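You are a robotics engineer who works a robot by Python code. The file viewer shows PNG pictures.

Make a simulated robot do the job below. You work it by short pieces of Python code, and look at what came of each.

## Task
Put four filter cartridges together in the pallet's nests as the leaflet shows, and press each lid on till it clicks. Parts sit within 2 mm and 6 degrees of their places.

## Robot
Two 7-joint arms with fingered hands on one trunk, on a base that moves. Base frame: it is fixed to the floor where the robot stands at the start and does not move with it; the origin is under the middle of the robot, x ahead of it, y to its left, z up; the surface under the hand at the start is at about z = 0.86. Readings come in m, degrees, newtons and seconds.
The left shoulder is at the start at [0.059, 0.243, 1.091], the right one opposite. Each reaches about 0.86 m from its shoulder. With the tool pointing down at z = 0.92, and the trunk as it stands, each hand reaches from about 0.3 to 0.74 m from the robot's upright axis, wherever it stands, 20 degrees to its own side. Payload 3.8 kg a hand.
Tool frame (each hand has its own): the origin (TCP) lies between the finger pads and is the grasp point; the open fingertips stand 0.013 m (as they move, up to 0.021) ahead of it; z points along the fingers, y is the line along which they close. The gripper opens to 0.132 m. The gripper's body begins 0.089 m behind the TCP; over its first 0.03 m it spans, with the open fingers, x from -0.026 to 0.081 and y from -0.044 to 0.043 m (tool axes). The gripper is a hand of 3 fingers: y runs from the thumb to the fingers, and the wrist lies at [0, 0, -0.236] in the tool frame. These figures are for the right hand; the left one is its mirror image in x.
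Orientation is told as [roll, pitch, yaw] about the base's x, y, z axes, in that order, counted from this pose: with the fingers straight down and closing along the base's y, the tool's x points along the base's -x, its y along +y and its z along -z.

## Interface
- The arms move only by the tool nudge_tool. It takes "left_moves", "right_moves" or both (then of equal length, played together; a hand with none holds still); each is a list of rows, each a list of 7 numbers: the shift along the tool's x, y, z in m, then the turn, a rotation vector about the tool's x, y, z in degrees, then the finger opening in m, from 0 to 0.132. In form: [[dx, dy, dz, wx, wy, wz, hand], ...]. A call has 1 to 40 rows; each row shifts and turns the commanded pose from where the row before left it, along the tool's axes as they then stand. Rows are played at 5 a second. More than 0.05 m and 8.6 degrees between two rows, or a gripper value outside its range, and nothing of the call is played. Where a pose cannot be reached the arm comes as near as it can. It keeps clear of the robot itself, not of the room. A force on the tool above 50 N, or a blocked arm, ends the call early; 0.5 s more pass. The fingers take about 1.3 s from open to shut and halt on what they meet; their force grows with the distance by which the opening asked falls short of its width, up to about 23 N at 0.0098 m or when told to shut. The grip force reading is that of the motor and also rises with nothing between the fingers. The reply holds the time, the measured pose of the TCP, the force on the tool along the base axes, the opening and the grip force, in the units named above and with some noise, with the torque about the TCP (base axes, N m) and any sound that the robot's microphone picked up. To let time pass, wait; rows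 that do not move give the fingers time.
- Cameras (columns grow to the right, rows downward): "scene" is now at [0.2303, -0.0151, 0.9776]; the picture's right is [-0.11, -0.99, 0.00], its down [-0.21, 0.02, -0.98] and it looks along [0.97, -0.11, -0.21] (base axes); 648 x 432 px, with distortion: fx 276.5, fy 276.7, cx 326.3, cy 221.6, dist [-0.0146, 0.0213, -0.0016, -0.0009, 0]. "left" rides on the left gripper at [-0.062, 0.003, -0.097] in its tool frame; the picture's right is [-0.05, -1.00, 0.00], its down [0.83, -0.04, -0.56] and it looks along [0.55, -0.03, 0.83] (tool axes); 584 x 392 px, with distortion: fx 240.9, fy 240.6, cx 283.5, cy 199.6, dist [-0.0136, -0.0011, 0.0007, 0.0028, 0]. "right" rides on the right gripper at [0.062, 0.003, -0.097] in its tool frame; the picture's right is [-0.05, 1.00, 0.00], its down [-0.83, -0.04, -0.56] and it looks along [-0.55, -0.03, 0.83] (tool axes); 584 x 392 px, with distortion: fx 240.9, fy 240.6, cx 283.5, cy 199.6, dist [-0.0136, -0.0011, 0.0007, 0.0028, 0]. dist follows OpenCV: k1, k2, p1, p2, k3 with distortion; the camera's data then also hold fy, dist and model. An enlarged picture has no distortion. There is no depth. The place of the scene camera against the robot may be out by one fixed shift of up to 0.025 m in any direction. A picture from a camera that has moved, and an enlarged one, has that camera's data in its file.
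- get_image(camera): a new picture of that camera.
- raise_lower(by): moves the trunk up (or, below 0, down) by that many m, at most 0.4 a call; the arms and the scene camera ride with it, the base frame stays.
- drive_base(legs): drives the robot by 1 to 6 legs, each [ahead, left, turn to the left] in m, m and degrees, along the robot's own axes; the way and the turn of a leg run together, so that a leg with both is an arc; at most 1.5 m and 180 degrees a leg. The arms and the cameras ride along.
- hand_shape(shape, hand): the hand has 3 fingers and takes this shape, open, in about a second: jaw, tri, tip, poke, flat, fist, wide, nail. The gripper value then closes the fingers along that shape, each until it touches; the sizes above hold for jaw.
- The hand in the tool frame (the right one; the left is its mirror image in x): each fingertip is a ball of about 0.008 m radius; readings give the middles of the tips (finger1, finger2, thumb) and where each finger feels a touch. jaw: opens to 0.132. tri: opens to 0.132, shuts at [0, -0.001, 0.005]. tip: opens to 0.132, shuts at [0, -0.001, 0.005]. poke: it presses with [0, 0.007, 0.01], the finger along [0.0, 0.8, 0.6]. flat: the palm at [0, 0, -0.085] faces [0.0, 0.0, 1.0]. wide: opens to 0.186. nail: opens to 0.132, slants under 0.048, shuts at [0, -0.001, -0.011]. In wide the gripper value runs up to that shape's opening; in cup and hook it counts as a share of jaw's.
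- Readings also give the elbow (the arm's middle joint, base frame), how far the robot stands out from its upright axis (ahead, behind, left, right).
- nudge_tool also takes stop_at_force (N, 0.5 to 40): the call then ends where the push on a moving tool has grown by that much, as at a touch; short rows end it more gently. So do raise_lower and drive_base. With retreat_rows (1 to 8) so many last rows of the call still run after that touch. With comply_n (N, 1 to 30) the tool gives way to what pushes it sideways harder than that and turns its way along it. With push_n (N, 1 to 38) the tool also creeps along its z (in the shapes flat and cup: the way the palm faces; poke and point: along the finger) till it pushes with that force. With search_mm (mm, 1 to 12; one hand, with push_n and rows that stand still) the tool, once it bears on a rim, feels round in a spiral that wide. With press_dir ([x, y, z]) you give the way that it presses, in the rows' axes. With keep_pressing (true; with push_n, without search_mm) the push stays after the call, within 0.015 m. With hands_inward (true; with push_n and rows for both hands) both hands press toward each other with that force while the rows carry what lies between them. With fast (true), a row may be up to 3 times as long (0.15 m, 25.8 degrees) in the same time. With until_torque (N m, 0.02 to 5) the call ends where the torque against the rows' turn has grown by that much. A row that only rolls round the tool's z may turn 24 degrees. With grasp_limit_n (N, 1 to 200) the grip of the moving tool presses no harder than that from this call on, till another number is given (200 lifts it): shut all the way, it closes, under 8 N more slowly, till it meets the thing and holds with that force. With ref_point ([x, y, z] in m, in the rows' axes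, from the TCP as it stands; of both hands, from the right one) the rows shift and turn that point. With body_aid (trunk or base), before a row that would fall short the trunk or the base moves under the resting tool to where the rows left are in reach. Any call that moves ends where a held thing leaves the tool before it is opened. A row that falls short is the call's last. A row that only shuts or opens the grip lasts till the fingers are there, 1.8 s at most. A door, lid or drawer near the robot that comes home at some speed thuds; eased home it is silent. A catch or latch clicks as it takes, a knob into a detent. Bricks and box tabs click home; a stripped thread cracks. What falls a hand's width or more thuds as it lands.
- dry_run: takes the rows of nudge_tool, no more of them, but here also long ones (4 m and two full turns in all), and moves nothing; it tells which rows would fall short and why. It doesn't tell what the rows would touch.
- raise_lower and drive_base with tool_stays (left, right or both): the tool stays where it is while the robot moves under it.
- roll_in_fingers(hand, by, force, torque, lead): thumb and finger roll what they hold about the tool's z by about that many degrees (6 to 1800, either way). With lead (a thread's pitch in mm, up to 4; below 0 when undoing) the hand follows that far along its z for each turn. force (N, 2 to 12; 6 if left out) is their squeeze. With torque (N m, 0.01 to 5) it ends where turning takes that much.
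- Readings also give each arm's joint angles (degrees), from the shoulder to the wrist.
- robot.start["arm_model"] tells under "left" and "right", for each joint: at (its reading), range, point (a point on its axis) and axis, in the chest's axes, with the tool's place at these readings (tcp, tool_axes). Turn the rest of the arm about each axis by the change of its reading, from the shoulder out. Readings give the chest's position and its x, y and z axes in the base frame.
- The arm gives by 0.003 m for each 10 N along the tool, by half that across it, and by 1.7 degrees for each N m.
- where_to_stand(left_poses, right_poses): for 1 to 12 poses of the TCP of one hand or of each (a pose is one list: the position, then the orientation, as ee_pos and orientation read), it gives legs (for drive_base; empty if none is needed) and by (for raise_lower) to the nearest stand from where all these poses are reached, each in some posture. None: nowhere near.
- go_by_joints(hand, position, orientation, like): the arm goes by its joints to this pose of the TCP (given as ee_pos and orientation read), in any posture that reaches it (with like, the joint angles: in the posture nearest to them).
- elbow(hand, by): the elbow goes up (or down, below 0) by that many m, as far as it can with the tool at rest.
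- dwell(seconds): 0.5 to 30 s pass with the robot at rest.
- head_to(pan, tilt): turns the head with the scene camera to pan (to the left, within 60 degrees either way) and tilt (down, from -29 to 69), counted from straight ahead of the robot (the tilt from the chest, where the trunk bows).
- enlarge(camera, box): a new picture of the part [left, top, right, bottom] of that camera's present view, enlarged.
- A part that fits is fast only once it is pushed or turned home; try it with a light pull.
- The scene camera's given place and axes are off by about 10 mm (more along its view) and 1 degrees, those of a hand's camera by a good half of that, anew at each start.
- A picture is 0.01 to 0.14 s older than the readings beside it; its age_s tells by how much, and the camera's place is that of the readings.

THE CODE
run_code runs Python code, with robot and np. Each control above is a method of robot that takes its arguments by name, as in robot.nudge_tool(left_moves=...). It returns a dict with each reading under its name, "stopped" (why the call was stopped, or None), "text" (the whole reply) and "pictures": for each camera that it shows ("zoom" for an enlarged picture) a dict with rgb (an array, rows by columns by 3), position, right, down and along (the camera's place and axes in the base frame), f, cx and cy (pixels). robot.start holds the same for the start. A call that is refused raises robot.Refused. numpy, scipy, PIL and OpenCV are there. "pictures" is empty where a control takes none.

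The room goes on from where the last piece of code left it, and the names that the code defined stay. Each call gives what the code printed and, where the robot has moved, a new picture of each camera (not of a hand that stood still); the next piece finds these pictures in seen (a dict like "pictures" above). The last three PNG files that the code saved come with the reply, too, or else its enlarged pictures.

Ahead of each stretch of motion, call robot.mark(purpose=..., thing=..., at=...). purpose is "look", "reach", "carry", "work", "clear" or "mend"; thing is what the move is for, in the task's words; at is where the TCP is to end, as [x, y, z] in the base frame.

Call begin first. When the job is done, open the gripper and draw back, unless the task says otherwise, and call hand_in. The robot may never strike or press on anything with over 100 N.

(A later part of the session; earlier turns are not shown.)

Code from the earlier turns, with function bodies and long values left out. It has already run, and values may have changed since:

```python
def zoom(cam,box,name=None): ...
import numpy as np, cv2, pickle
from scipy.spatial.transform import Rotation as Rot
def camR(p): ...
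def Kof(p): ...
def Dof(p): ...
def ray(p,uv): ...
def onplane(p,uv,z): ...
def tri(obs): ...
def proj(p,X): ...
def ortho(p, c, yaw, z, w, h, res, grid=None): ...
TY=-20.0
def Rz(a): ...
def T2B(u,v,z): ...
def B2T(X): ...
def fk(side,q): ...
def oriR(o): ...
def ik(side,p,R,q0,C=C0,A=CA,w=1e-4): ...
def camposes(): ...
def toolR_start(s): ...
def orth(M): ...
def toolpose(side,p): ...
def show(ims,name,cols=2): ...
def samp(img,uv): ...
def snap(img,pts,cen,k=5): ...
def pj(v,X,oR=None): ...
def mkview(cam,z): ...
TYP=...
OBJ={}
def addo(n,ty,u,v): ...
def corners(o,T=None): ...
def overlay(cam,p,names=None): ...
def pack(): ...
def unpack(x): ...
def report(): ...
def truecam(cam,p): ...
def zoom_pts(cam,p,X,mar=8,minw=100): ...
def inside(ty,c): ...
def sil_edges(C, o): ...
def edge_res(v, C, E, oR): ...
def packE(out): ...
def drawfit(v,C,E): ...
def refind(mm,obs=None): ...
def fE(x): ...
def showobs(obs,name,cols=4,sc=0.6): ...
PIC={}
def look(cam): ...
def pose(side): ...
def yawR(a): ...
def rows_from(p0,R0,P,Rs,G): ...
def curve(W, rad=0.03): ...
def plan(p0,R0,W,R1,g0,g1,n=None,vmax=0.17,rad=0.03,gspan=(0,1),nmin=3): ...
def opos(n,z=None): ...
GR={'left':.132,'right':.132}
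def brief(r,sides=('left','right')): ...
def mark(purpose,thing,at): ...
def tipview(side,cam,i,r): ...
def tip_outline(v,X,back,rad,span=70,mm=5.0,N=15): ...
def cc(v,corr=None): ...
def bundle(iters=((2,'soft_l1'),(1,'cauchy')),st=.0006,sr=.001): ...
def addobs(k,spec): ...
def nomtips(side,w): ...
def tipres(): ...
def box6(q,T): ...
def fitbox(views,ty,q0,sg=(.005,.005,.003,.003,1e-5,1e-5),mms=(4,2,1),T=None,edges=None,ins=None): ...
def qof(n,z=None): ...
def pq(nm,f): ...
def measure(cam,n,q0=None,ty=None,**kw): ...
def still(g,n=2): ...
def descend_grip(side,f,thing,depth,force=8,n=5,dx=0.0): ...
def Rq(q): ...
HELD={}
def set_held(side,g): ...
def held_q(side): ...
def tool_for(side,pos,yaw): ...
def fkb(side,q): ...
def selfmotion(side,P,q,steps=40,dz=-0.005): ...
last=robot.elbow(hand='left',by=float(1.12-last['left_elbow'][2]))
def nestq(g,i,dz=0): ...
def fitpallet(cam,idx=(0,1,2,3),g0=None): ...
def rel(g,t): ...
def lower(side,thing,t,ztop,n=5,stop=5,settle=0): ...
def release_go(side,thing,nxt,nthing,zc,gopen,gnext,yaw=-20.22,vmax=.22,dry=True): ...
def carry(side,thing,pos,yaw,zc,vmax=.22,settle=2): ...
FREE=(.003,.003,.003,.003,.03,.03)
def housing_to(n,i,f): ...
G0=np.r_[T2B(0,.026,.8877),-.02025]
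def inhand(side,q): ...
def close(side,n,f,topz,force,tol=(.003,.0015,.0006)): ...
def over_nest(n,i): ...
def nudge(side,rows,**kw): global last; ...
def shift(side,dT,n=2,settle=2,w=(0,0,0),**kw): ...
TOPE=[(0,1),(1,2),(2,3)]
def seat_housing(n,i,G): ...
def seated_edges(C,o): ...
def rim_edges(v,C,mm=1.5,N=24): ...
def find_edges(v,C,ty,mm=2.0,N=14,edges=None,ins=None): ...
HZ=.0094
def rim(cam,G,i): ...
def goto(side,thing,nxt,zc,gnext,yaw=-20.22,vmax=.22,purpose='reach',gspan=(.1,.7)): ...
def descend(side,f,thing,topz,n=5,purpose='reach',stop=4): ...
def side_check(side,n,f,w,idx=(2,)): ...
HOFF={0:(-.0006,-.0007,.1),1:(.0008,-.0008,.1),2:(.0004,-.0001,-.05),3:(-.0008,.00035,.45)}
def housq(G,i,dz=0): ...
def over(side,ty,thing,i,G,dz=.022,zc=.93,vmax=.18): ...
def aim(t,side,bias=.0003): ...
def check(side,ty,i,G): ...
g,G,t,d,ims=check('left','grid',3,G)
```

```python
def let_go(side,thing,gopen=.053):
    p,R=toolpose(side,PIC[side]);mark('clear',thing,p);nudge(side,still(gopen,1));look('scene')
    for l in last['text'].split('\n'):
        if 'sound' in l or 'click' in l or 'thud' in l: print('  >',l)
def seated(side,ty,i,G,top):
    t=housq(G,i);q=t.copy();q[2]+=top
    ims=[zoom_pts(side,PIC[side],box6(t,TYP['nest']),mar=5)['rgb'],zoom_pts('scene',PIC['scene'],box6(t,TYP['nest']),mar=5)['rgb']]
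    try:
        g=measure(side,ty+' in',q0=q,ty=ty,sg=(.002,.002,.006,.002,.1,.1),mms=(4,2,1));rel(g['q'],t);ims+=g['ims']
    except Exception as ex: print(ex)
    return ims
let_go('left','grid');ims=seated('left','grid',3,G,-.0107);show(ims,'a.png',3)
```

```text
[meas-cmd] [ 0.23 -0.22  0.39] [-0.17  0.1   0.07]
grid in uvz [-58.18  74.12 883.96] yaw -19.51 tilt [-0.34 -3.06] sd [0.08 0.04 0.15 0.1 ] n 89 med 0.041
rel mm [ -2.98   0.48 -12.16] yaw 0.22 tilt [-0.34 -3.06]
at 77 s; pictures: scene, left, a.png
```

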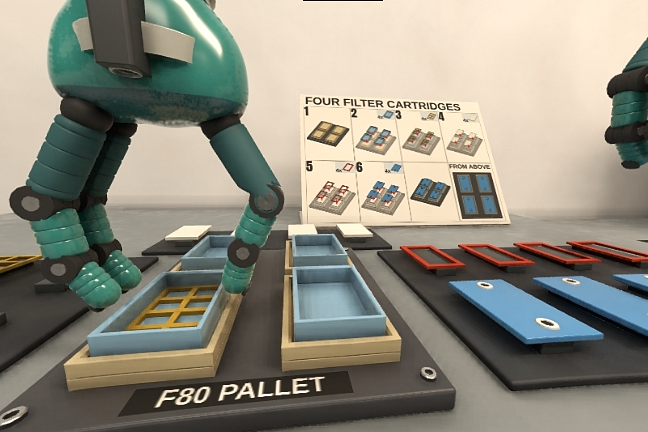

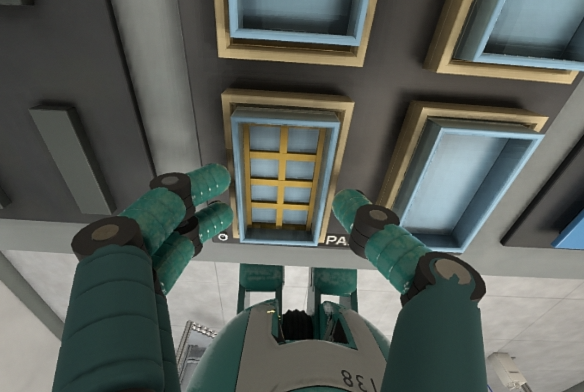

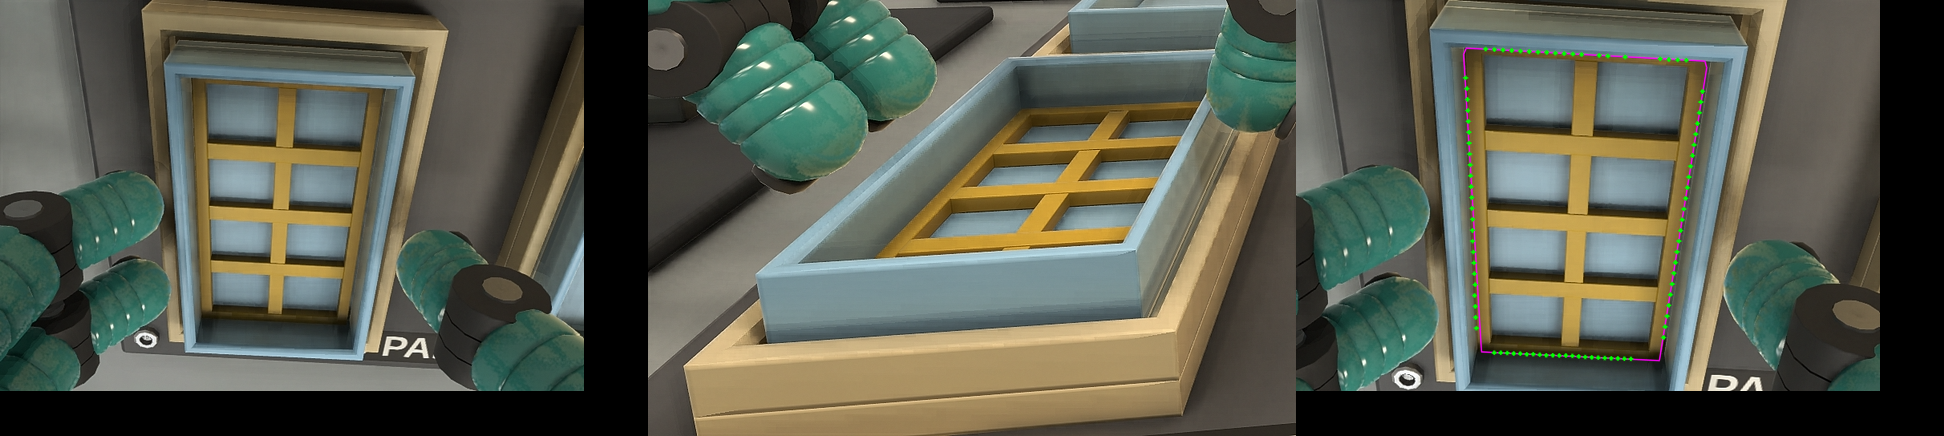

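```python
def seated(side,ty,i,G,top):
    t=housq(G,i);q=t.copy();q[2]+=top
    ims=[zoom_pts('scene',PIC['scene'],box6(t,TYP['nest']),mar=5)['rgb']]
    try:
        E=TOPE if side=='left' else [(0,1),(2,3),(3,0)]
        g=measure(side,ty+' in',q0=q,ty=ty,sg=(.002,.002,.006,.002,.1,.1),mms=(3,2,1),edges=E);rel(g['q'],t);ims+=g['ims']
    except Exception as ex: print(ex)
    return ims
seated('left','grid',3,G,-.0107)
def rollR(yaw,roll): return yawR(yaw)@Rot.from_euler('x',roll,degrees=True).as_matrix()
def goto(side,thing,nxt,zc,gnext,yaw=-20.22,vmax=.22,purpose='reach',gspan=(.1,.7),roll=0):
    p,R=toolpose(side,PIC[side])
    W=[np.r_[nxt[:2],max(zc,nxt[2])],nxt]
    if zc>p[2]+.004: W=[np.r_[p[:2],zc]]+W
    rows=plan(p,R,W,rollR(yaw,roll),GR[side],gnext,vmax=vmax,rad=.03,gspan=gspan)
    tx=robot.dry_run(**{side+'_moves':rows})['text']
    if 'every row' not in tx: raise RuntimeError(tx)
    mark(purpose,thing,nxt);nudge(side,rows+still(gnext,2));look('scene')
    if last['stopped'] or 'out of reach' in last['text']: brief(last,(side,));raise RuntimeError('stopped')
def pick(side,n,thing,topz,zmax,force=6,roll=-.8,zmin=-1):
    f=measure(side,n);q=f['q'];p,R=toolpose(side,PIC[side]);R1=rollR(q[3]*1000,roll);tgt=q[:3]+[0,0,topz];g=GR[side]
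    mark('reach',thing,tgt)
    nudge(side,plan(p,R,[tgt+[0,0,.6*(p[2]-tgt[2])],tgt],R1,g,g,n=4,rad=.01)+still(g,1),stop_at_force=7)
    print('  F',last[side+'_contact_force'],last.get(side+'_touch'),last['stopped'])
    f=measure(side,n,q0=q,sg=(.004,.004,.003,.003,.003,.003));d,w=inhand(side,f['q']);print('  before closing',(d*1000).round(2),w.round(2))
    e=np.array([0,d[1]-.0004 if abs(d[1]-.0004)>.001 else 0,d[2]-topz if (d[2]>zmax or d[2]<zmin) else 0]);rows=[]
    if e.any(): rows=[[float(x) for x in e]+[0,0,0,g]];print('  corrected',e*1000)
    nudge(side,rows+still(0.,1),grasp_limit_n=force);brief(last,(side,));look('scene')
    g=measure(side,n,q0=f['q'],sg=FREE);set_held(side,g)
    assert abs(last[side+'_grip_width']-TYP[OBJ[n]['ty']]['W']+.003)<.004 and g['med']<.1
    return g
goto('left','grid',opos('grid1',.903),.928,.053,roll=-.8)
g=pick('left','grid1','grid',.0028,.0036)
assert HELD['left'][0][2]<.0038
g,G,t,d,ims=over('left','grid','grid',2,G0,dz=.014,zc=.928)
show(ims,'a.png',2)
```

```text
grid in uvz [-55.27  74.25 884.93] yaw -19.95 tilt [-0.01  0.44] sd [0.29 0.11 0.14 0.08] n 70 med 0.022
rel mm [ -0.07   0.6  -11.19] yaw -0.22 tilt [-0.01  0.44]
   [meas-cmd] [ 0.62  0.67 -0.52] [-0.01  0.14  0.09]
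grid1 uvz [ 60.34 285.74 876.94] yaw -20.15 tilt [ 0. -0.] sd [0.04 0.03 0.08 0.06] n 91 med 0.012
   [meas-cmd] [0.91 0.24 1.32] [-0.21 -0.22  0.04]
  F [-0.2, 0.8, 4.3] [None, None, [0.0032, -0.0388, 0.0142]] None
grid1 uvz [ 60.83 286.21 877.79] yaw -20.16 tilt [-0.03  0.08] sd [0.05 0.03 0.08 0.06] n 92 med 0.01
  before closing [-0.11  0.85  3.8 ] [ 0.64  0.45 -0.04]
  corrected [0.     0.     1.0034]
   [meas-cmd] [ 0.37 -0.08  1.42] [-0.23 -0.32 -0.06]
t 82.2 stopped None
left [0.7943, 0.2807, 0.8798] [0.6, -0.4, -20.3] F [0.3, -1.1, 6.2] w 0.0394 gf 0.1 tips [[-0.012, 0.0266, 0.0055], [0.0121, 0.0281, 0.0051], [-0.0002, -0.0312, 0.0043]] q [91.3, 73.2, -59.2, 101.1, -89.8, 92.7, -41.1]
  > left_touch: [[-0.0085, 0.0225, 0.011], [0.0138, 0.0279, 0.0141], [0.0023, -0.0332, 0.013]]
  > left joints allow a turn about the tool's z of: [130.0, -210.0]
grid1 uvz [ 59.99 284.73 876.84] yaw -20.9 tilt [-0.11  0.02] sd [0.05 0.03 0.1  0.07] n 89 med 0.015
in hand mm [ 0.19 -0.32  3.83] rot [0.69 0.48 0.6 ]
Traceback (most recent call last):
  File "code63", line 35, in <module>
    assert HELD['left'][0][2]<.0038
           ^^^^^^^^^^^^^^^^^^^^^^^^
AssertionError
at 82 s; pictures: scene, left, 466_zoom.png, 469_zoom.png, 473_zoom.png
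```

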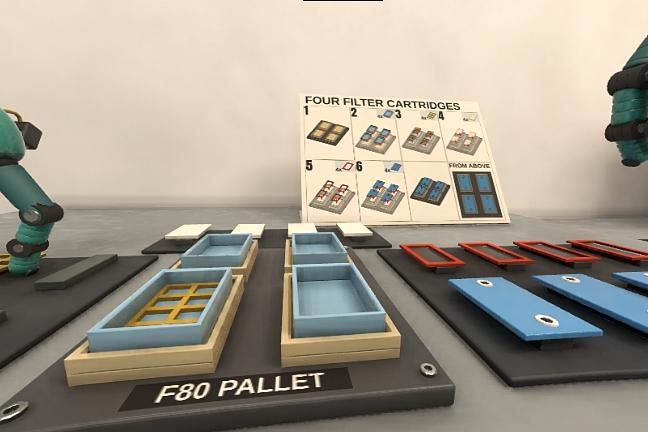

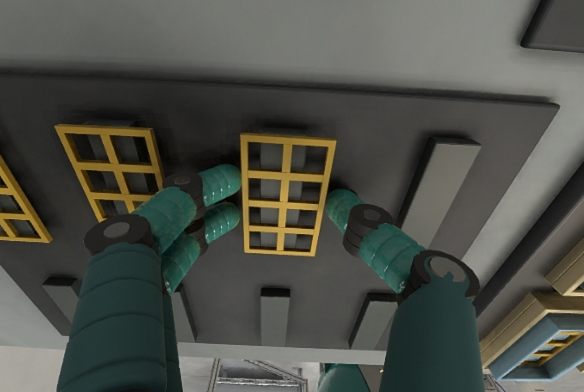

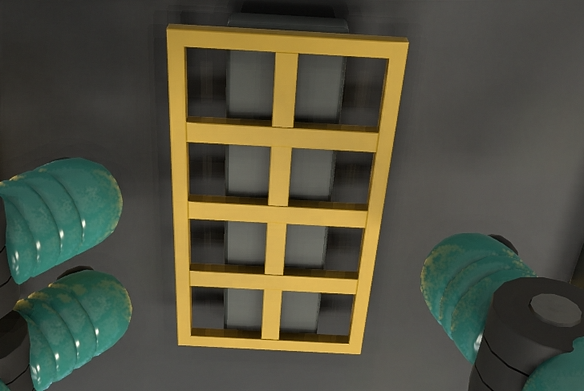

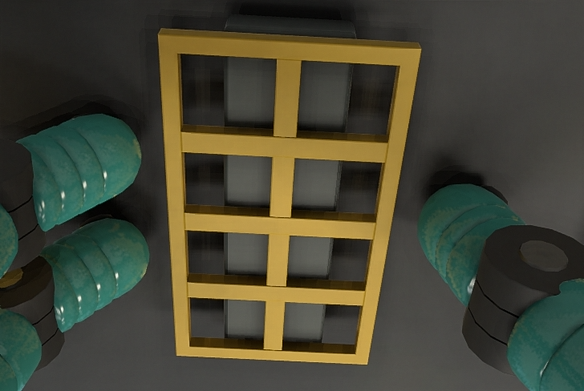

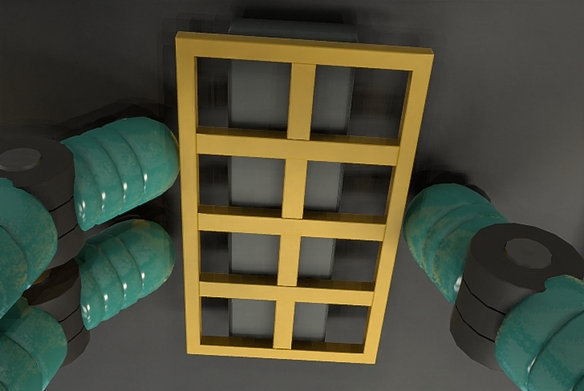

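```python
p,R=toolpose('left',PIC['left']);mark('reach','grid',p+[0,0,.0005])
nudge('left',[[0,0,-.0015,0,0,0,0]]+still(0.,2),grasp_limit_n=6);brief(last,('left',))
g=measure('left','grid1',q0=held_q('left'),sg=FREE);set_held('left',g);show(g['ims'],'a.png',1)
```

```text
[meas-cmd] [ 0.59 -0.05 -0.24] [-0.29 -0.29 -0.07]
t 83.0 stopped None
left [0.7944, 0.2806, 0.8797] [0.5, -0.4, -20.3] F [-0.3, -0.6, 3.7] w 0.0379 gf 6.6 tips [[-0.0121, 0.0245, 0.005], [0.0122, 0.0262, 0.0053], [0.0, -0.0303, 0.0039]] q [91.3, 73.2, -59.1, 101.1, -89.8, 92.7, -41.2]
  > left_mean force: [-0.46, -0.73, 3.85]
  > left_touch: [[-0.0108, 0.02, 0.0047], [0.0124, 0.0206, 0.0053], [0.0013, -0.027, 0.008]]
  > right_mean force: [-0.07, 0.0, -0.08]
  > left joints allow a turn about the tool's z of: [130.0, -210.0]
grid1 uvz [ 60.2  283.32 877.11] yaw -22.1 tilt [0.2  0.45] sd [0.06 0.03 0.11 0.07] n 82 med 0.013
in hand mm [ 0.18 -1.73  3.39] rot [0.32 0.87 1.79]
at 83 s; pictures: scene, a.png
```

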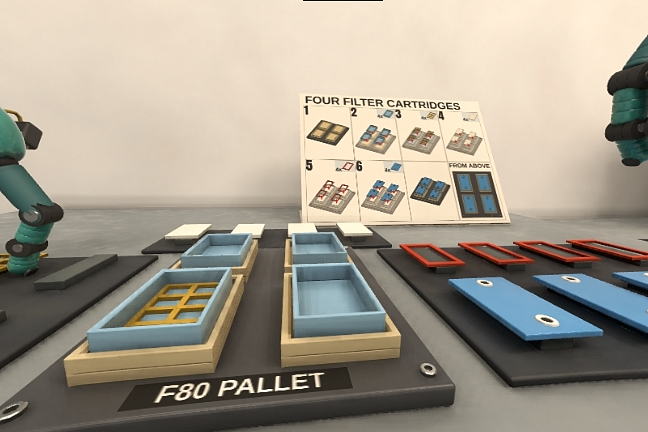

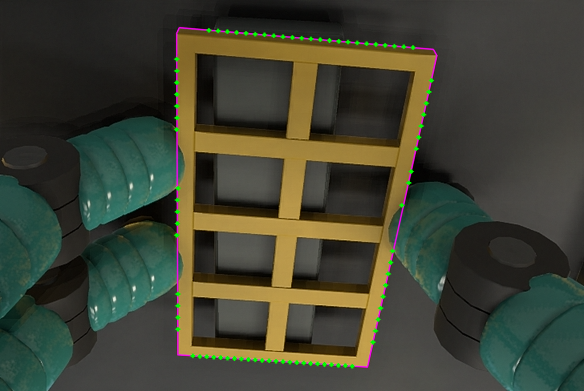

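```python
p,R=toolpose('left',PIC['left']);mark('carry','grid',p+[0,0,.01])
shift('left',(0,0,.012),n=3,settle=2);brief(last,('left',))
g=measure('left','grid1',q0=held_q('left'),sg=FREE);set_held('left',g);show(g['ims'],'a.png',1)
```

```text
[meas-cmd] [ 0.68 -0.93 -0.7 ] [-0.01 -0.15 -0.01]
t 84.1 stopped None
left [0.7945, 0.2816, 0.8913] [0.8, -0.2, -20.3] F [-0.2, 0.2, 0.3] w 0.0376 gf 5.1 tips [[-0.0125, 0.0249, 0.0059], [0.0122, 0.0262, 0.0053], [0.0, -0.0303, 0.0039]] q [92.4, 73.5, -58.7, 101.1, -89.0, 94.1, -41.0]
  > left_mean force: [0.56, -0.42, -0.18]
  > left_touch: [[-0.0113, 0.0193, 0.0053], [0.0121, 0.0198, 0.0047], [0.0, -0.023, 0.0041]]
  > right_mean force: [-0.08, -0.25, -0.07]
  > left joints allow a turn about the tool's z of: [130.0, -210.0]
grid1 uvz [ 60.34 282.84 888.46] yaw -21.99 tilt [0.25 0.42] sd [0.06 0.03 0.11 0.07] n 81 med 0.011
in hand mm [ 0.2  -1.29  3.57] rot [0.56 0.69 1.75]
at 84 s; pictures: scene, left, a.png
```

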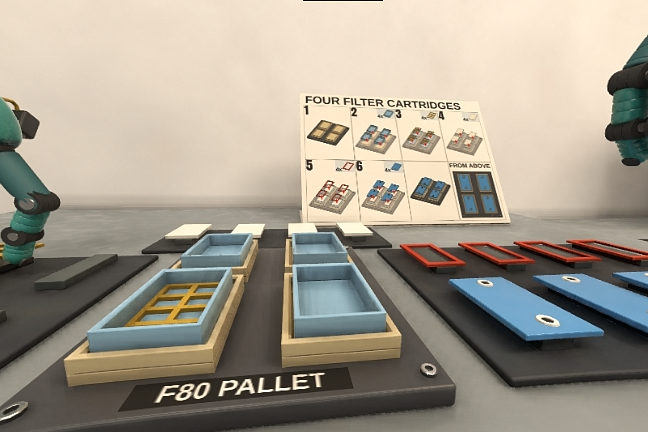

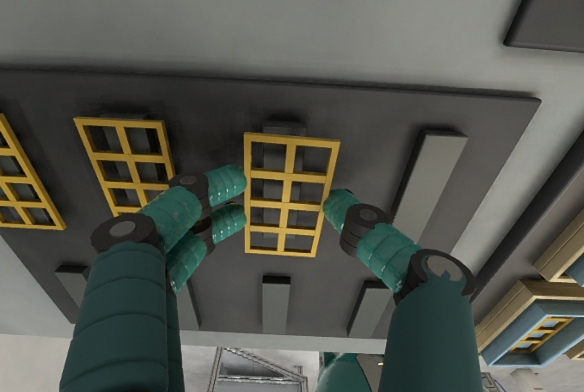

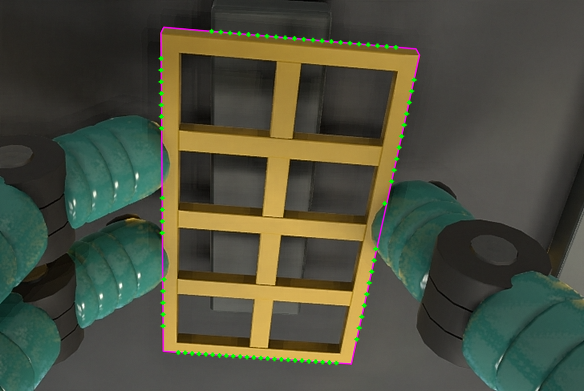

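```python
def trim(side,ty,thing,i,G,g,t,d,clear=.0137,bias=.0001,tol=.55,tries=3):
    # small measured moves till the part is centred, with the fingertips just over the rim
    for k in range(tries):
        want=clear-HELD[side][0][2];dy=(g['q'][3]-t[3])*1000
        e=np.array([-d[0]/1000,bias-d[1]/1000,want-d[2]/1000])
        if np.abs(e[:2]).max()<tol/1000 and -.0015<e[2]<.0012 and abs(dy)<.7: return g,G,t,d,True
        if abs(e[2])<.0006: e[2]=0
        p,R=toolpose(side,PIC[side]);mark('carry',thing,p+Rz(TY)@e)
        shift(side,e,n=2,settle=1,w=(0,0,-dy if abs(dy)>.35 else 0))
        print('  F',last[side+'_contact_force'],last['stopped'])
        g,G,t,d,ims=check(side,ty,i,G)
    return g,G,t,d,(abs(d[0])<.7 and abs(d[1])<.8)
g,G,t,d,ims=over('left','grid','grid',2,G0,dz=.014,zc=.928)
g,G,t,d,ok=trim('left','grid','grid',2,G,g,t,d);print(ok);brief(last,('left',))
show(ims+g['ims'],'a.png',3)
```

```text
[meas-cmd] [1.58 0.3  0.87] [-0.21  0.   -0.05]
t 87.6 stopped None
left [0.584, 0.0345, 0.9148] [0.3, -0.5, -18.7] F [-0.4, -0.6, -0.4] w 0.0376 gf 6.5 tips [[-0.0125, 0.0249, 0.0059], [0.0122, 0.0262, 0.0053], [0.0, -0.0303, 0.0039]] q [110.3, 33.4, -65.0, 105.3, -88.5, 98.8, 7.1]
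  > left_mean force: [-0.14, 0.28, 0.28]
  > left_touch: [[-0.0107, 0.0189, 0.0053], [0.012, 0.0194, 0.0053], [-0.0001, -0.0227, 0.0037]]
  > right_mean force: [0.1, -0.34, 0.03]
  > left joints allow a turn about the tool's z of: [170.0, -160.0]
at-target mm [0.9857 1.2069 1.8155] [-0.14  0.21 -0.04]
grid uvz [-52.78 -20.68 911.6 ] yaw -20.4 tilt [-0.2  0.2] sd [0.06 0.03 0.12 0.07] n 82 med 0.009
  in-hand change [ 0.06 -0.01 -0.12] -0.05 [0.   0.04]
pallet [  0.4   26.07 886.33] -20.13 n {0: 30, 1: 30, 2: 58, 3: 43} med 0.046
rim2 uvz [-53.63 -22.08 895.3 ] yaw -20.01 tilt [-0. -0.] sd [0.07 0.1  0.09 0.13] n 41 med 0.039
  rim vs stored [-0.32 -0.17 -0.43]
rel mm [ 0.79  1.41 16.42] yaw -0.33 tilt [-0.2   0.15]
   [meas-cmd] [ 1.22  0.87 -0.11] [-0.24  0.12  0.05]
  F [0.5, 0.2, -0.2] None
grid uvz [-53.89 -21.37 904.4 ] yaw -20.26 tilt [-0.23  0.26] sd [0.06 0.03 0.11 0.08] n 81 med 0.01
  in-hand change [ 0.1   0.01 -0.05] -0.01 [-0.   -0.01]
pallet [ -0.46  26.1  885.95] -20.08 n {0: 30, 1: 30, 2: 58, 3: 44} med 0.053
rim2 uvz [-54.35 -22.07 894.44] yaw -20.17 tilt [-0. -0.] sd [0.07 0.04 0.09 0.08] n 52 med 0.068
  rim vs stored [-0.22 -0.14 -0.91]
rel mm [ 0.36  0.68 10.  ] yaw -0.08 tilt [-0.23  0.27]
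   [meas-cmd] [ 1.06  0.84 -0.73] [-0.23  0.09 -0.15]
  F [0.5, -0.4, 0.9] None
grid uvz [-54.38 -21.97 903.85] yaw -20.44 tilt [-0.2   0.13] sd [0.06 0.03 0.11 0.07] n 82 med 0.009
  in-hand change [0.14 0.04 0.03] 0.0 [ 0.03 -0.11]
pallet [ -0.14  26.09 885.63] -20.3 n {0: 27, 1: 29, 2: 61, 3: 45} med 0.054
rim2 uvz [-54.53 -22.05 894.15] yaw -20.26 tilt [-0. -0.] sd [0.06 0.05 0.1  0.09] n 56 med 0.118
  rim vs stored [-0.53 -0.33 -0.88]
rel mm [0.01 0.05 9.67] yaw -0.18 tilt [-0.22  0.24]
True
t 89.1 stopped None
left [0.5801, 0.0327, 0.9082] [0.3, -0.5, -18.6] F [0.5, -0.4, 0.9] w 0.0376 gf 5.6 tips [[-0.0123, 0.0245, 0.0052], [0.0122, 0.0262, 0.0053], [0.0, -0.0303, 0.0039]] q [109.7, 33.0, -65.5, 105.5, -89.3, 98.3, 7.5]
  > left_touch: [[-0.0116, 0.0201, 0.0072], [0.0126, 0.0203, 0.0061], [0.0003, -0.0228, 0.0036]]
  > left joints allow a turn about the tool's z of: [180.0, -160.0]
at 89 s; pictures: scene, left, a.png
```

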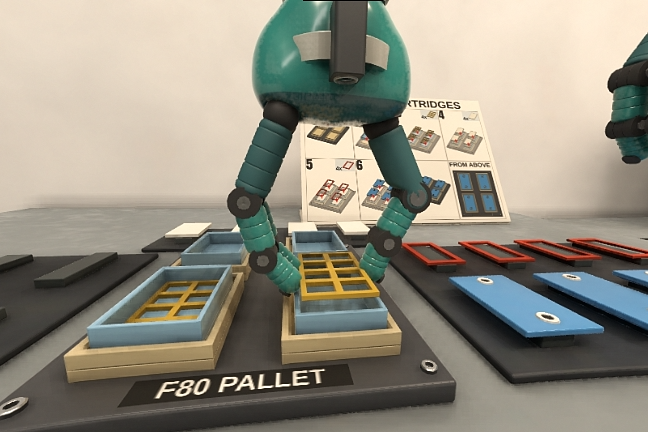

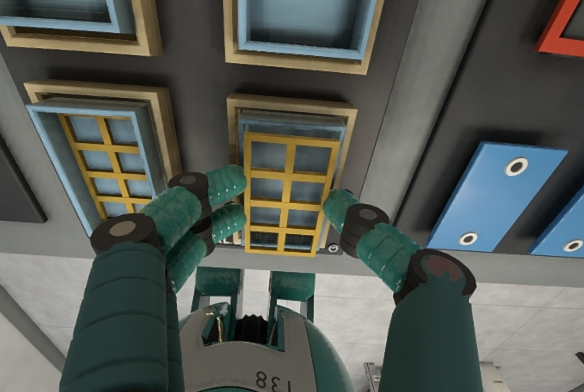

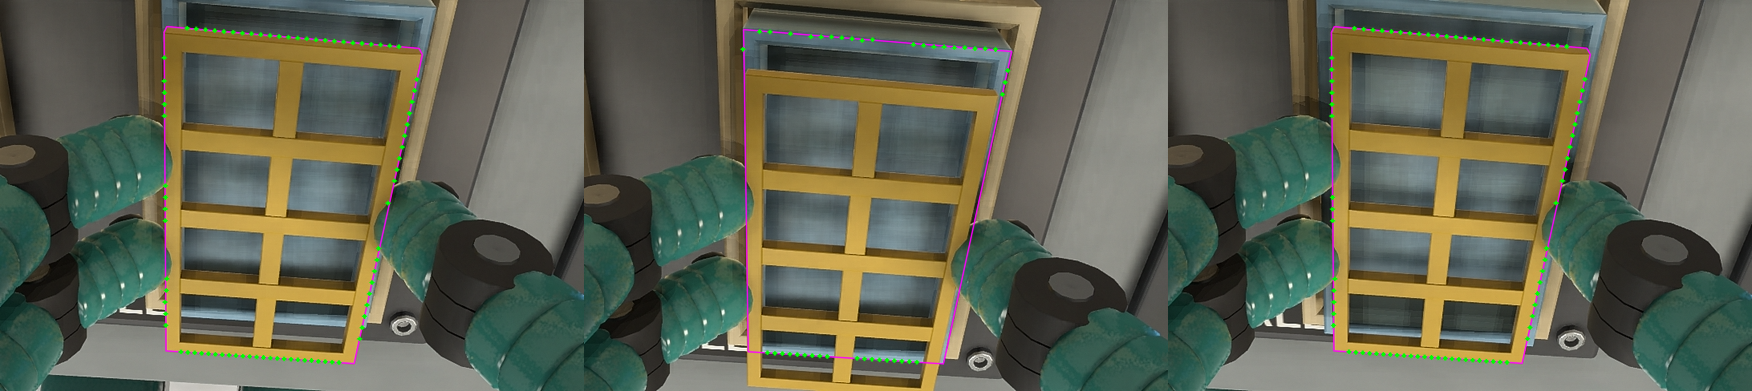

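```python
def flat_ok(side,ty,i,G,top):
    t=housq(G,i);q=t.copy();q[2]+=top
    ims=[zoom_pts('scene',PIC['scene'],box6(t,TYP['nest']),mar=5)['rgb']]
    E=TOPE if side=='left' else [(0,1),(2,3),(3,0)]
    g=measure(side,ty+' in',q0=q,ty=ty,sg=(.002,.002,.006,.002,.1,.1),mms=(3,2,1),edges=E);d=rel(g['q'],t);ims+=g['ims']
    return abs(d[2]-top*1000)<1.5 and np.abs(np.degrees(g['q'][4:])).max()<2 and g['n']>35,ims
def pick(side,n,thing,topz,zmax,force=6,roll=-.3,zmin=-1):
    f=measure(side,n);q=f['q'];p,R=toolpose(side,PIC[side]);R1=rollR(q[3]*1000,roll);tgt=q[:3]+[0,0,topz];g=GR[side]
    mark('reach',thing,tgt)
    nudge(side,plan(p,R,[tgt+[0,0,.6*(p[2]-tgt[2])],tgt],R1,g,g,n=4,rad=.01)+still(g,1),stop_at_force=7)
    Fz=last[side+'_contact_force'][2];touch=last.get(side+'_touch');print('  F',Fz,touch,last['stopped'])
    f=measure(side,n,q0=q,sg=(.004,.004,.003,.003,.003,.003));d,w=inhand(side,f['q']);print('  before closing',(d*1000).round(2),w.round(2))
    ez=0
    if touch and Fz>2.2: ez=-(Fz-1)*.0004
    elif (not touch and d[2]>zmax) or d[2]<zmin: ez=d[2]-topz
    e=np.array([0,d[1]-.0004 if abs(d[1]-.0004)>.0012 else 0,ez]);rows=[]
    if e.any(): rows=[[float(x) for x in e]+[0,0,0,g]];print('  corrected',e*1000)
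    nudge(side,rows+still(0.,1),grasp_limit_n=force);brief(last,(side,));look('scene')
    g=measure(side,n,q0=f['q'],sg=FREE);set_held(side,g)
    assert abs(last[side+'_grip_width']-TYP[OBJ[n]['ty']]['W']+.003)<.004 and g['med']<.1 and last[side+'_finger_force']>.6*force
    return g
let_go('left','grid');ok,ims=flat_ok('left','grid',2,G,-.011);show(ims,'a.png',2)
assert ok
goto('left','grid',opos('grid2',.903),.928,.053,roll=-.3)
g=pick('left','grid2','grid',.0037,.0042)
```

```text
[meas-cmd] [ 0.84  0.67 -1.09] [-0.25  0.13 -0.18]
grid in uvz [-54.7  -21.98 884.3 ] yaw -20.86 tilt [0.45 0.21] sd [0.3  0.11 0.15 0.08] n 72 med 0.023
rel mm [ -0.7   -0.26 -10.73] yaw -0.51 tilt [0.45 0.21]
   [meas-cmd] [ 1.3   0.01 -1.92] [-0.07  0.19 -0.16]
grid2 uvz [ 61.48 366.11 876.46] yaw -20.48 tilt [-0.  0.] sd [0.04 0.03 0.07 0.06] n 93 med 0.01
   [meas-cmd] [ 0.72  0.53 -1.27] [0.12 0.04 0.09]
  F -0.5 None None
grid2 uvz [ 60.65 366.96 876.93] yaw -20.23 tilt [ 0.02 -0.05] sd [0.05 0.03 0.09 0.07] n 94 med 0.011
  before closing [0.34 0.25 3.89] [0.46 0.1  0.  ]
   [meas-cmd] [ 0.59  0.57 -1.08] [0.09 0.03 0.07]
t 96.5 stopped None
left [0.8221, 0.3577, 0.8804] [0.4, 0.0, -20.1] F [-0.1, -0.8, 0.0] w 0.0382 gf 6.1 tips [[-0.0123, 0.0276, 0.0058], [0.0122, 0.0276, 0.0053], [-0.0009, -0.0281, 0.0042]] q [86.3, 81.5, -57.7, 96.9, -87.8, 90.2, -53.7]
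  > left_mean force: [-0.01, 0.07, 0.47]
  > left_touch: [[-0.0112, 0.021, 0.0061], [0.0125, 0.0207, 0.005], [-0.0005, -0.021, 0.0038]]
  > right_mean force: [-0.19, 0.11, -0.04]
  > left joints allow a turn about the tool's z of: [110.0, -220.0]
grid2 uvz [ 60.95 367.12 876.93] yaw -20.97 tilt [-0.33  0.04] sd [0.06 0.03 0.11 0.07] n 78 med 0.013
in hand mm [-0.09  0.38  4.09] rot [0.79 0.19 0.72]
at 96 s; pictures: scene, left, a.png
```

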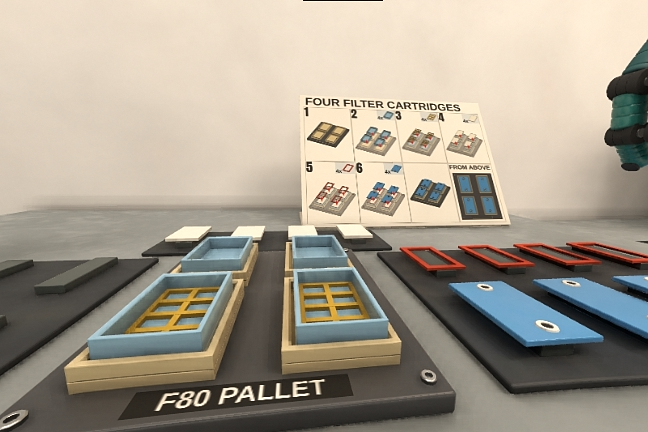

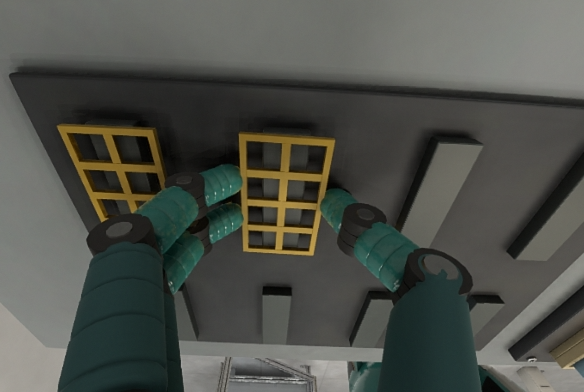

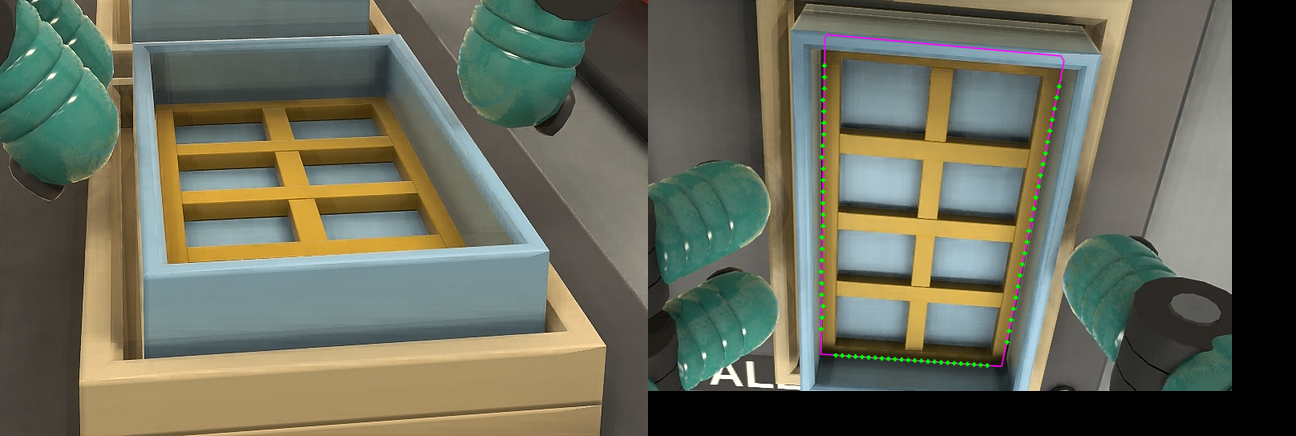

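```python
def lift_check(side,n,thing):
    z0=HELD[side][0][2];p,R=toolpose(side,PIC[side]);mark('carry',thing,p+[0,0,.01])
    shift(side,(0,0,.010),n=3,settle=1)
    g=measure(side,n,q0=held_q(side),sg=FREE);set_held(side,g)
    assert not last['stopped'] and HELD[side][0][2]-z0<.00035 and g['med']<.1
lift_check('left','grid2','grid')
g,G,t,d,ims=over('left','grid','grid',1,G0,dz=.014,zc=.928)
g,G,t,d,ok=trim('left','grid','grid',1,G,g,t,d);print(ok);brief(last,('left',))
show(ims+g['ims'],'a.png',3)
```

```text
[meas-cmd] [ 0.25  1.3  -0.71] [0.07 0.19 0.11]
grid2 uvz [ 60.51 367.86 887.76] yaw -21.0 tilt [-0.63 -0.27] sd [0.06 0.03 0.11 0.07] n 78 med 0.013
in hand mm [-0.01  0.38  3.62] rot [ 1.07 -0.27  0.79]
   [meas-cmd] [-1.01  0.22 -1.85] [ 0.13 -0.02 -0.21]
t 101.0 stopped None
left [0.7155, 0.0826, 0.9138] [1.0, 0.0, -19.7] F [-0.7, -0.1, 0.3] w 0.0381 gf 5.7 tips [[-0.0114, 0.0271, 0.0052], [0.0122, 0.0276, 0.0053], [-0.0009, -0.0281, 0.0042]] q [106.3, 43.9, -63.4, 92.4, -90.6, 99.7, -18.1]
  > left_mean force: [-0.09, 0.19, -0.25]
  > left_touch: [[-0.0107, 0.0208, 0.0051], [0.0121, 0.0214, 0.0056], [-0.0005, -0.0204, 0.004]]
  > right_mean force: [-0.1, 0.02, 0.38]
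  > left joints allow a turn about the tool's z of: [150.0, -190.0]
at-target mm [-1.8834 -1.0441 -0.8015] [-0.02 -0.22 -0.31]
grid uvz [ 53.21  71.83 909.16] yaw -20.52 tilt [ 0.47 -0.16] sd [0.06 0.03 0.11 0.07] n 81 med 0.028
  in-hand change [ 0.07 -0.09  0.06] -0.06 [0.4  0.05]
pallet [ -1.39  25.99 884.66] -20.18 n {0: 46, 1: 60, 2: 17, 3: 56} med 0.079
rim1 uvz [ 53.55  72.72 893.5 ] yaw -19.95 tilt [ 0. -0.] sd [0.07 0.1  0.09 0.13] n 41 med 0.065
  rim vs stored [-0.   -0.3  -0.56]
rel mm [-0.42 -0.8  15.6 ] yaw -0.51 tilt [ 0.06 -0.21]
   [meas-cmd] [-0.1   0.38 -1.56] [ 0.12 -0.15 -0.16]
  F [0.2, 1.1, 1.8] None
grid uvz [ 54.55  72.94 903.81] yaw -19.92 tilt [-0.01 -0.33] sd [0.06 0.04 0.11 0.08] n 76 med 0.01
  in-hand change [ 0.09 -0.03 -0.05] -0.02 [-0.07  0.  ]
pallet [ -0.29  26.01 884.94] -20.16 n {0: 47, 1: 58, 2: 24, 3: 73} med 0.025
rim1 uvz [ 54.85  73.07 893.77] yaw -20.3 tilt [ 0. -0.] sd [0.1  0.05 0.11 0.09] n 43 med 0.081
  rim vs stored [ 0.21  0.01 -0.57]
rel mm [-0.38 -0.1  10.09] yaw 0.4 tilt [ 0.05 -0.34]
True
t 101.7 stopped None
left [0.7164, 0.0835, 0.9079] [1.0, 0.0, -19.2] F [0.2, 1.1, 1.8] w 0.0381 gf 6.1 tips [[-0.0114, 0.0271, 0.0052], [0.0122, 0.0276, 0.0053], [-0.0009, -0.0281, 0.0042]] q [105.7, 43.9, -63.7, 92.6, -91.1, 99.2, -17.7]
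  > left_touch: [[-0.0107, 0.0224, 0.0068], [0.0117, 0.0219, 0.0059], [-0.0003, -0.0208, 0.0037]]
  > left joints allow a turn about the tool's z of: [150.0, -190.0]
at 102 s; pictures: scene, left, a.png
```

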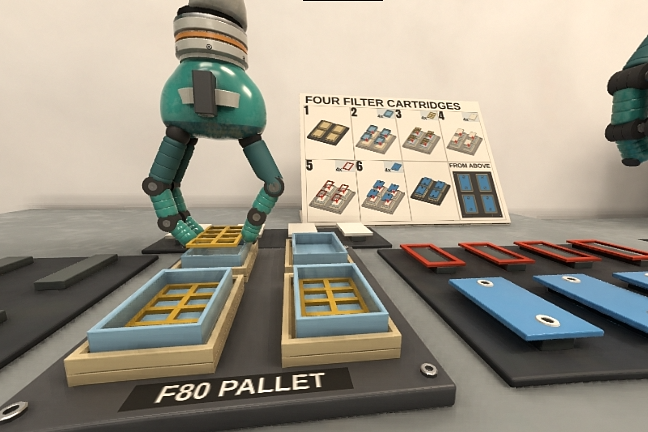

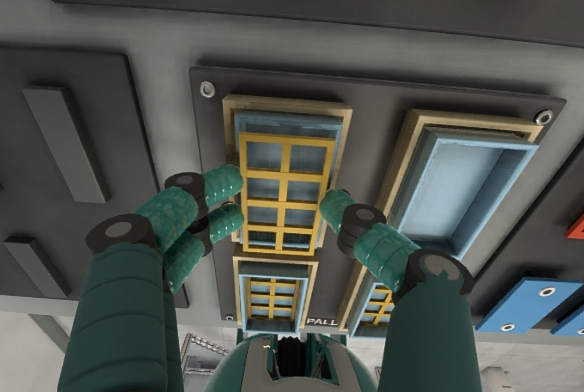

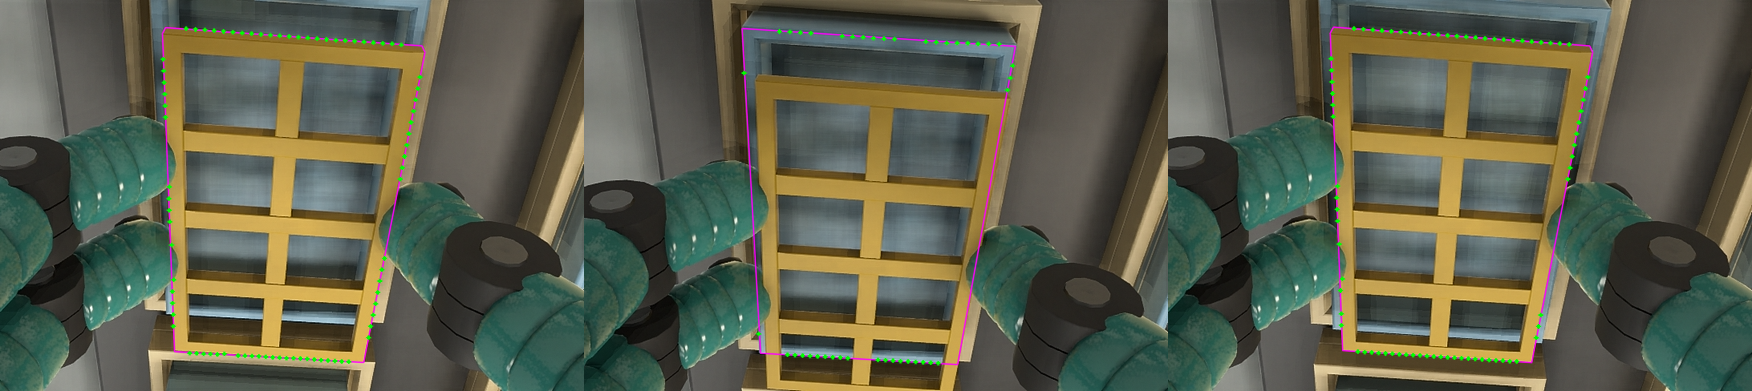

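```python
let_go('left','grid');ok,ims=flat_ok('left','grid',1,G,-.011);h=rim('left',G,1);show(ims,'a.png',2)
assert ok
d_=(h['q'][:3]-nestq(G,1)[:3])@Rz(TY);HOFF[1]=(d_[0],d_[1],(h['q'][3]-G[3])*1000)
goto('left','grid',opos('grid3',.903),.928,.053,roll=-.3)
g=pick('left','grid3','grid',.0037,.0042)
lift_check('left','grid3','grid')
g,G,t,d,ims=over('left','grid','grid',0,G0,dz=.015,zc=.928)
g,G,t,d,ok=trim('left','grid','grid',0,G,g,t,d,clear=.0146);print(ok);brief(last,('left',))
show(ims+g['ims'],'b.png',3)
```

```text
[meas-cmd] [-0.27  0.24 -1.45] [ 0.11 -0.14 -0.2 ]
grid in uvz [ 56.04  73.94 884.57] yaw -20.26 tilt [-0.05 -0.03] sd [0.27 0.1  0.14 0.07] n 72 med 0.022
rel mm [ 1.4   0.88 -9.77] yaw -0.2 tilt [-0.05 -0.03]
rim1 uvz [ 54.67  73.38 894.67] yaw -20.09 tilt [-0. -0.] sd [0.04 0.03 0.07 0.06] n 96 med 0.065
rel mm [ 0.83 -0.48  9.73] yaw 0.07 tilt [-0. -0.]
   [meas-cmd] [-0.65  1.57 -0.88] [ 0.01 -0.09  0.23]
grid3 uvz [ 60.33 446.32 877.25] yaw -20.24 tilt [-0. -0.] sd [0.04 0.02 0.07 0.06] n 91 med 0.01
   [meas-cmd] [ 2.48  1.02 -1.14] [-0.14 -0.01  0.18]
  F 0.5 None None
grid3 uvz [ 61.78 446.91 876.63] yaw -20.24 tilt [-0.    0.04] sd [0.05 0.03 0.09 0.06] n 91 med 0.01
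  before closing [1.65 1.14 4.06] [ 0.15 -0.04 -0.06]
   [meas-cmd] [ 2.3   1.3  -0.95] [-0.1  -0.02  0.21]
t 108.7 stopped None
left [0.85, 0.4312, 0.8808] [0.2, 0.2, -20.2] F [-0.5, -0.1, -0.4] w 0.0383 gf 5.7 tips [[-0.0121, 0.0276, 0.0048], [0.0121, 0.0271, 0.0051], [-0.0003, -0.028, 0.0043]] q [84.0, 87.7, -57.6, 89.4, -85.1, 88.3, -67.1]
  > left_mean force: [0.03, 0.42, 0.19]
  > left_touch: [[-0.0126, 0.021, 0.0044], [0.0108, 0.0197, 0.0047], [0.0002, -0.0208, 0.0037]]
  > right_mean force: [-0.17, -0.04, 0.07]
  > left joints allow a turn about the tool's z of: [100.0, -240.0]
grid3 uvz [ 62.17 445.83 877.03] yaw -19.87 tilt [-0.02 -0.07] sd [0.06 0.03 0.11 0.07] n 75 med 0.013
in hand mm [ 1.07 -0.22  3.85] rot [ 0.2  -0.15 -0.4 ]
   [meas-cmd] [ 0.89 -0.59 -0.73] [-0.13 -0.09  0.14]
grid3 uvz [ 60.74 444.43 887.19] yaw -19.88 tilt [-0.52 -0.24] sd [0.06 0.03 0.11 0.07] n 79 med 0.014
in hand mm [1.11 0.29 3.91] rot [ 0.68 -0.24 -0.46]
   [meas-cmd] [ 2.63 -0.22  0.71] [-0.23 -0.1   0.15]
t 114.4 stopped None
left [0.6817, -0.0065, 0.9131] [0.5, 0.2, -20.7] F [-0.3, -0.5, 0.5] w 0.0378 gf 6.1 tips [[-0.0122, 0.0279, 0.0054], [0.012, 0.0265, 0.0058], [-0.0003, -0.028, 0.0043]] q [110.8, 29.0, -64.8, 79.8, -92.4, 99.3, -16.4]
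  > left_mean force: [0.11, 0.13, 0.49]
  > left_touch: [[-0.0114, 0.0212, 0.0049], [0.0113, 0.0211, 0.0047], [-0.0001, -0.0216, 0.0034]]
  > right_mean force: [0.21, 0.42, 0.0]
  > left joints allow a turn about the tool's z of: [150.0, -190.0]
at-target mm [0.6258 0.3353 0.433 ] [-0.1   0.03  0.01]
grid uvz [ 53.88 -22.64 911.26] yaw -20.16 tilt [-0.22  0.25] sd [0.07 0.04 0.12 0.08] n 70 med 0.028
  in-hand change [ 0.07 -0.04 -0.07] -0.02 [-0.11  0.26]
pallet [  1.97  25.53 887.3 ] -20.1 n {0: 61, 1: 40, 2: 55, 3: 22} med 0.039
rim0 uvz [ 54.59 -23.24 896.03] yaw -20.02 tilt [ 0. -0.] sd [0.06 0.06 0.08 0.08] n 44 med 0.051
  rim vs stored [-0.69  0.03 -0.68]
rel mm [-0.78  0.63 15.3 ] yaw -0.12 tilt [-0.11 -0.01]
   [meas-cmd] [ 0.07 -0.94 -0.4 ] [-0.26 -0.22  0.08]
  F [-0.1, 0.2, 0.1] None
grid uvz [ 52.16 -23.81 906.13] yaw -20.42 tilt [0.35 1.27] sd [0.07 0.04 0.13 0.1 ] n 67 med 0.027
  in-hand change [0.12 0.03 0.53] -0.21 [0.49 1.4 ]
pallet [  0.21  25.53 885.59] -20.14 n {0: 61, 1: 41, 2: 54, 3: 22} med 0.044
rim0 uvz [ 52.79 -23.58 894.38] yaw -19.79 tilt [-0. -0.] sd [0.07 0.08 0.09 0.12] n 34 med 0.056
  rim vs stored [-0.7  -0.28 -0.61]
rel mm [-0.76 -0.26 11.22] yaw -0.41 tilt [-0.14 -0.13]
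   [meas-cmd] [ 0.75  0.73 -0.39] [-0.29 -0.21 -0.29]
  F [0.7, 0.3, 0.0] None
grid uvz [ 53.6  -21.83 905.53] yaw -20.17 tilt [-0.23 -0.01] sd [0.06 0.03 0.11 0.08] n 80 med 0.014
  in-hand change [ 0.13 -0.02 -0.08] -0.01 [-0.07  0.1 ]
pallet [  0.41  26.57 886.19] -20.11 n {0: 59, 1: 41, 2: 54, 3: 23} med 0.052
rim0 uvz [ 53.11 -22.18 895.05] yaw -20.09 tilt [ 0. -0.] sd [0.09 0.09 0.1  0.14] n 34 med 0.06
  rim vs stored [-0.6   0.05 -0.54]
rel mm [ 0.35  0.37 10.57] yaw -0.07 tilt [-0.16 -0.11]
True
t 115.8 stopped None
left [0.6835, -0.0055, 0.9086] [0.5, 0.2, -20.7] F [0.7, 0.3, 0.0] w 0.0378 gf 5.9 tips [[-0.0122, 0.0279, 0.0054], [0.012, 0.0265, 0.0058], [-0.0003, -0.028, 0.0043]] q [110.4, 28.9, -65.1, 79.6, -92.8, 98.9, -16.7]
  > left_touch: [[-0.0118, 0.0211, 0.0048], [0.0109, 0.0214, 0.0053], [-0.0004, -0.0212, 0.0031]]
  > left joints allow a turn about the tool's z of: [150.0, -190.0]
at 116 s; pictures: scene, left, a.png, b.png
```

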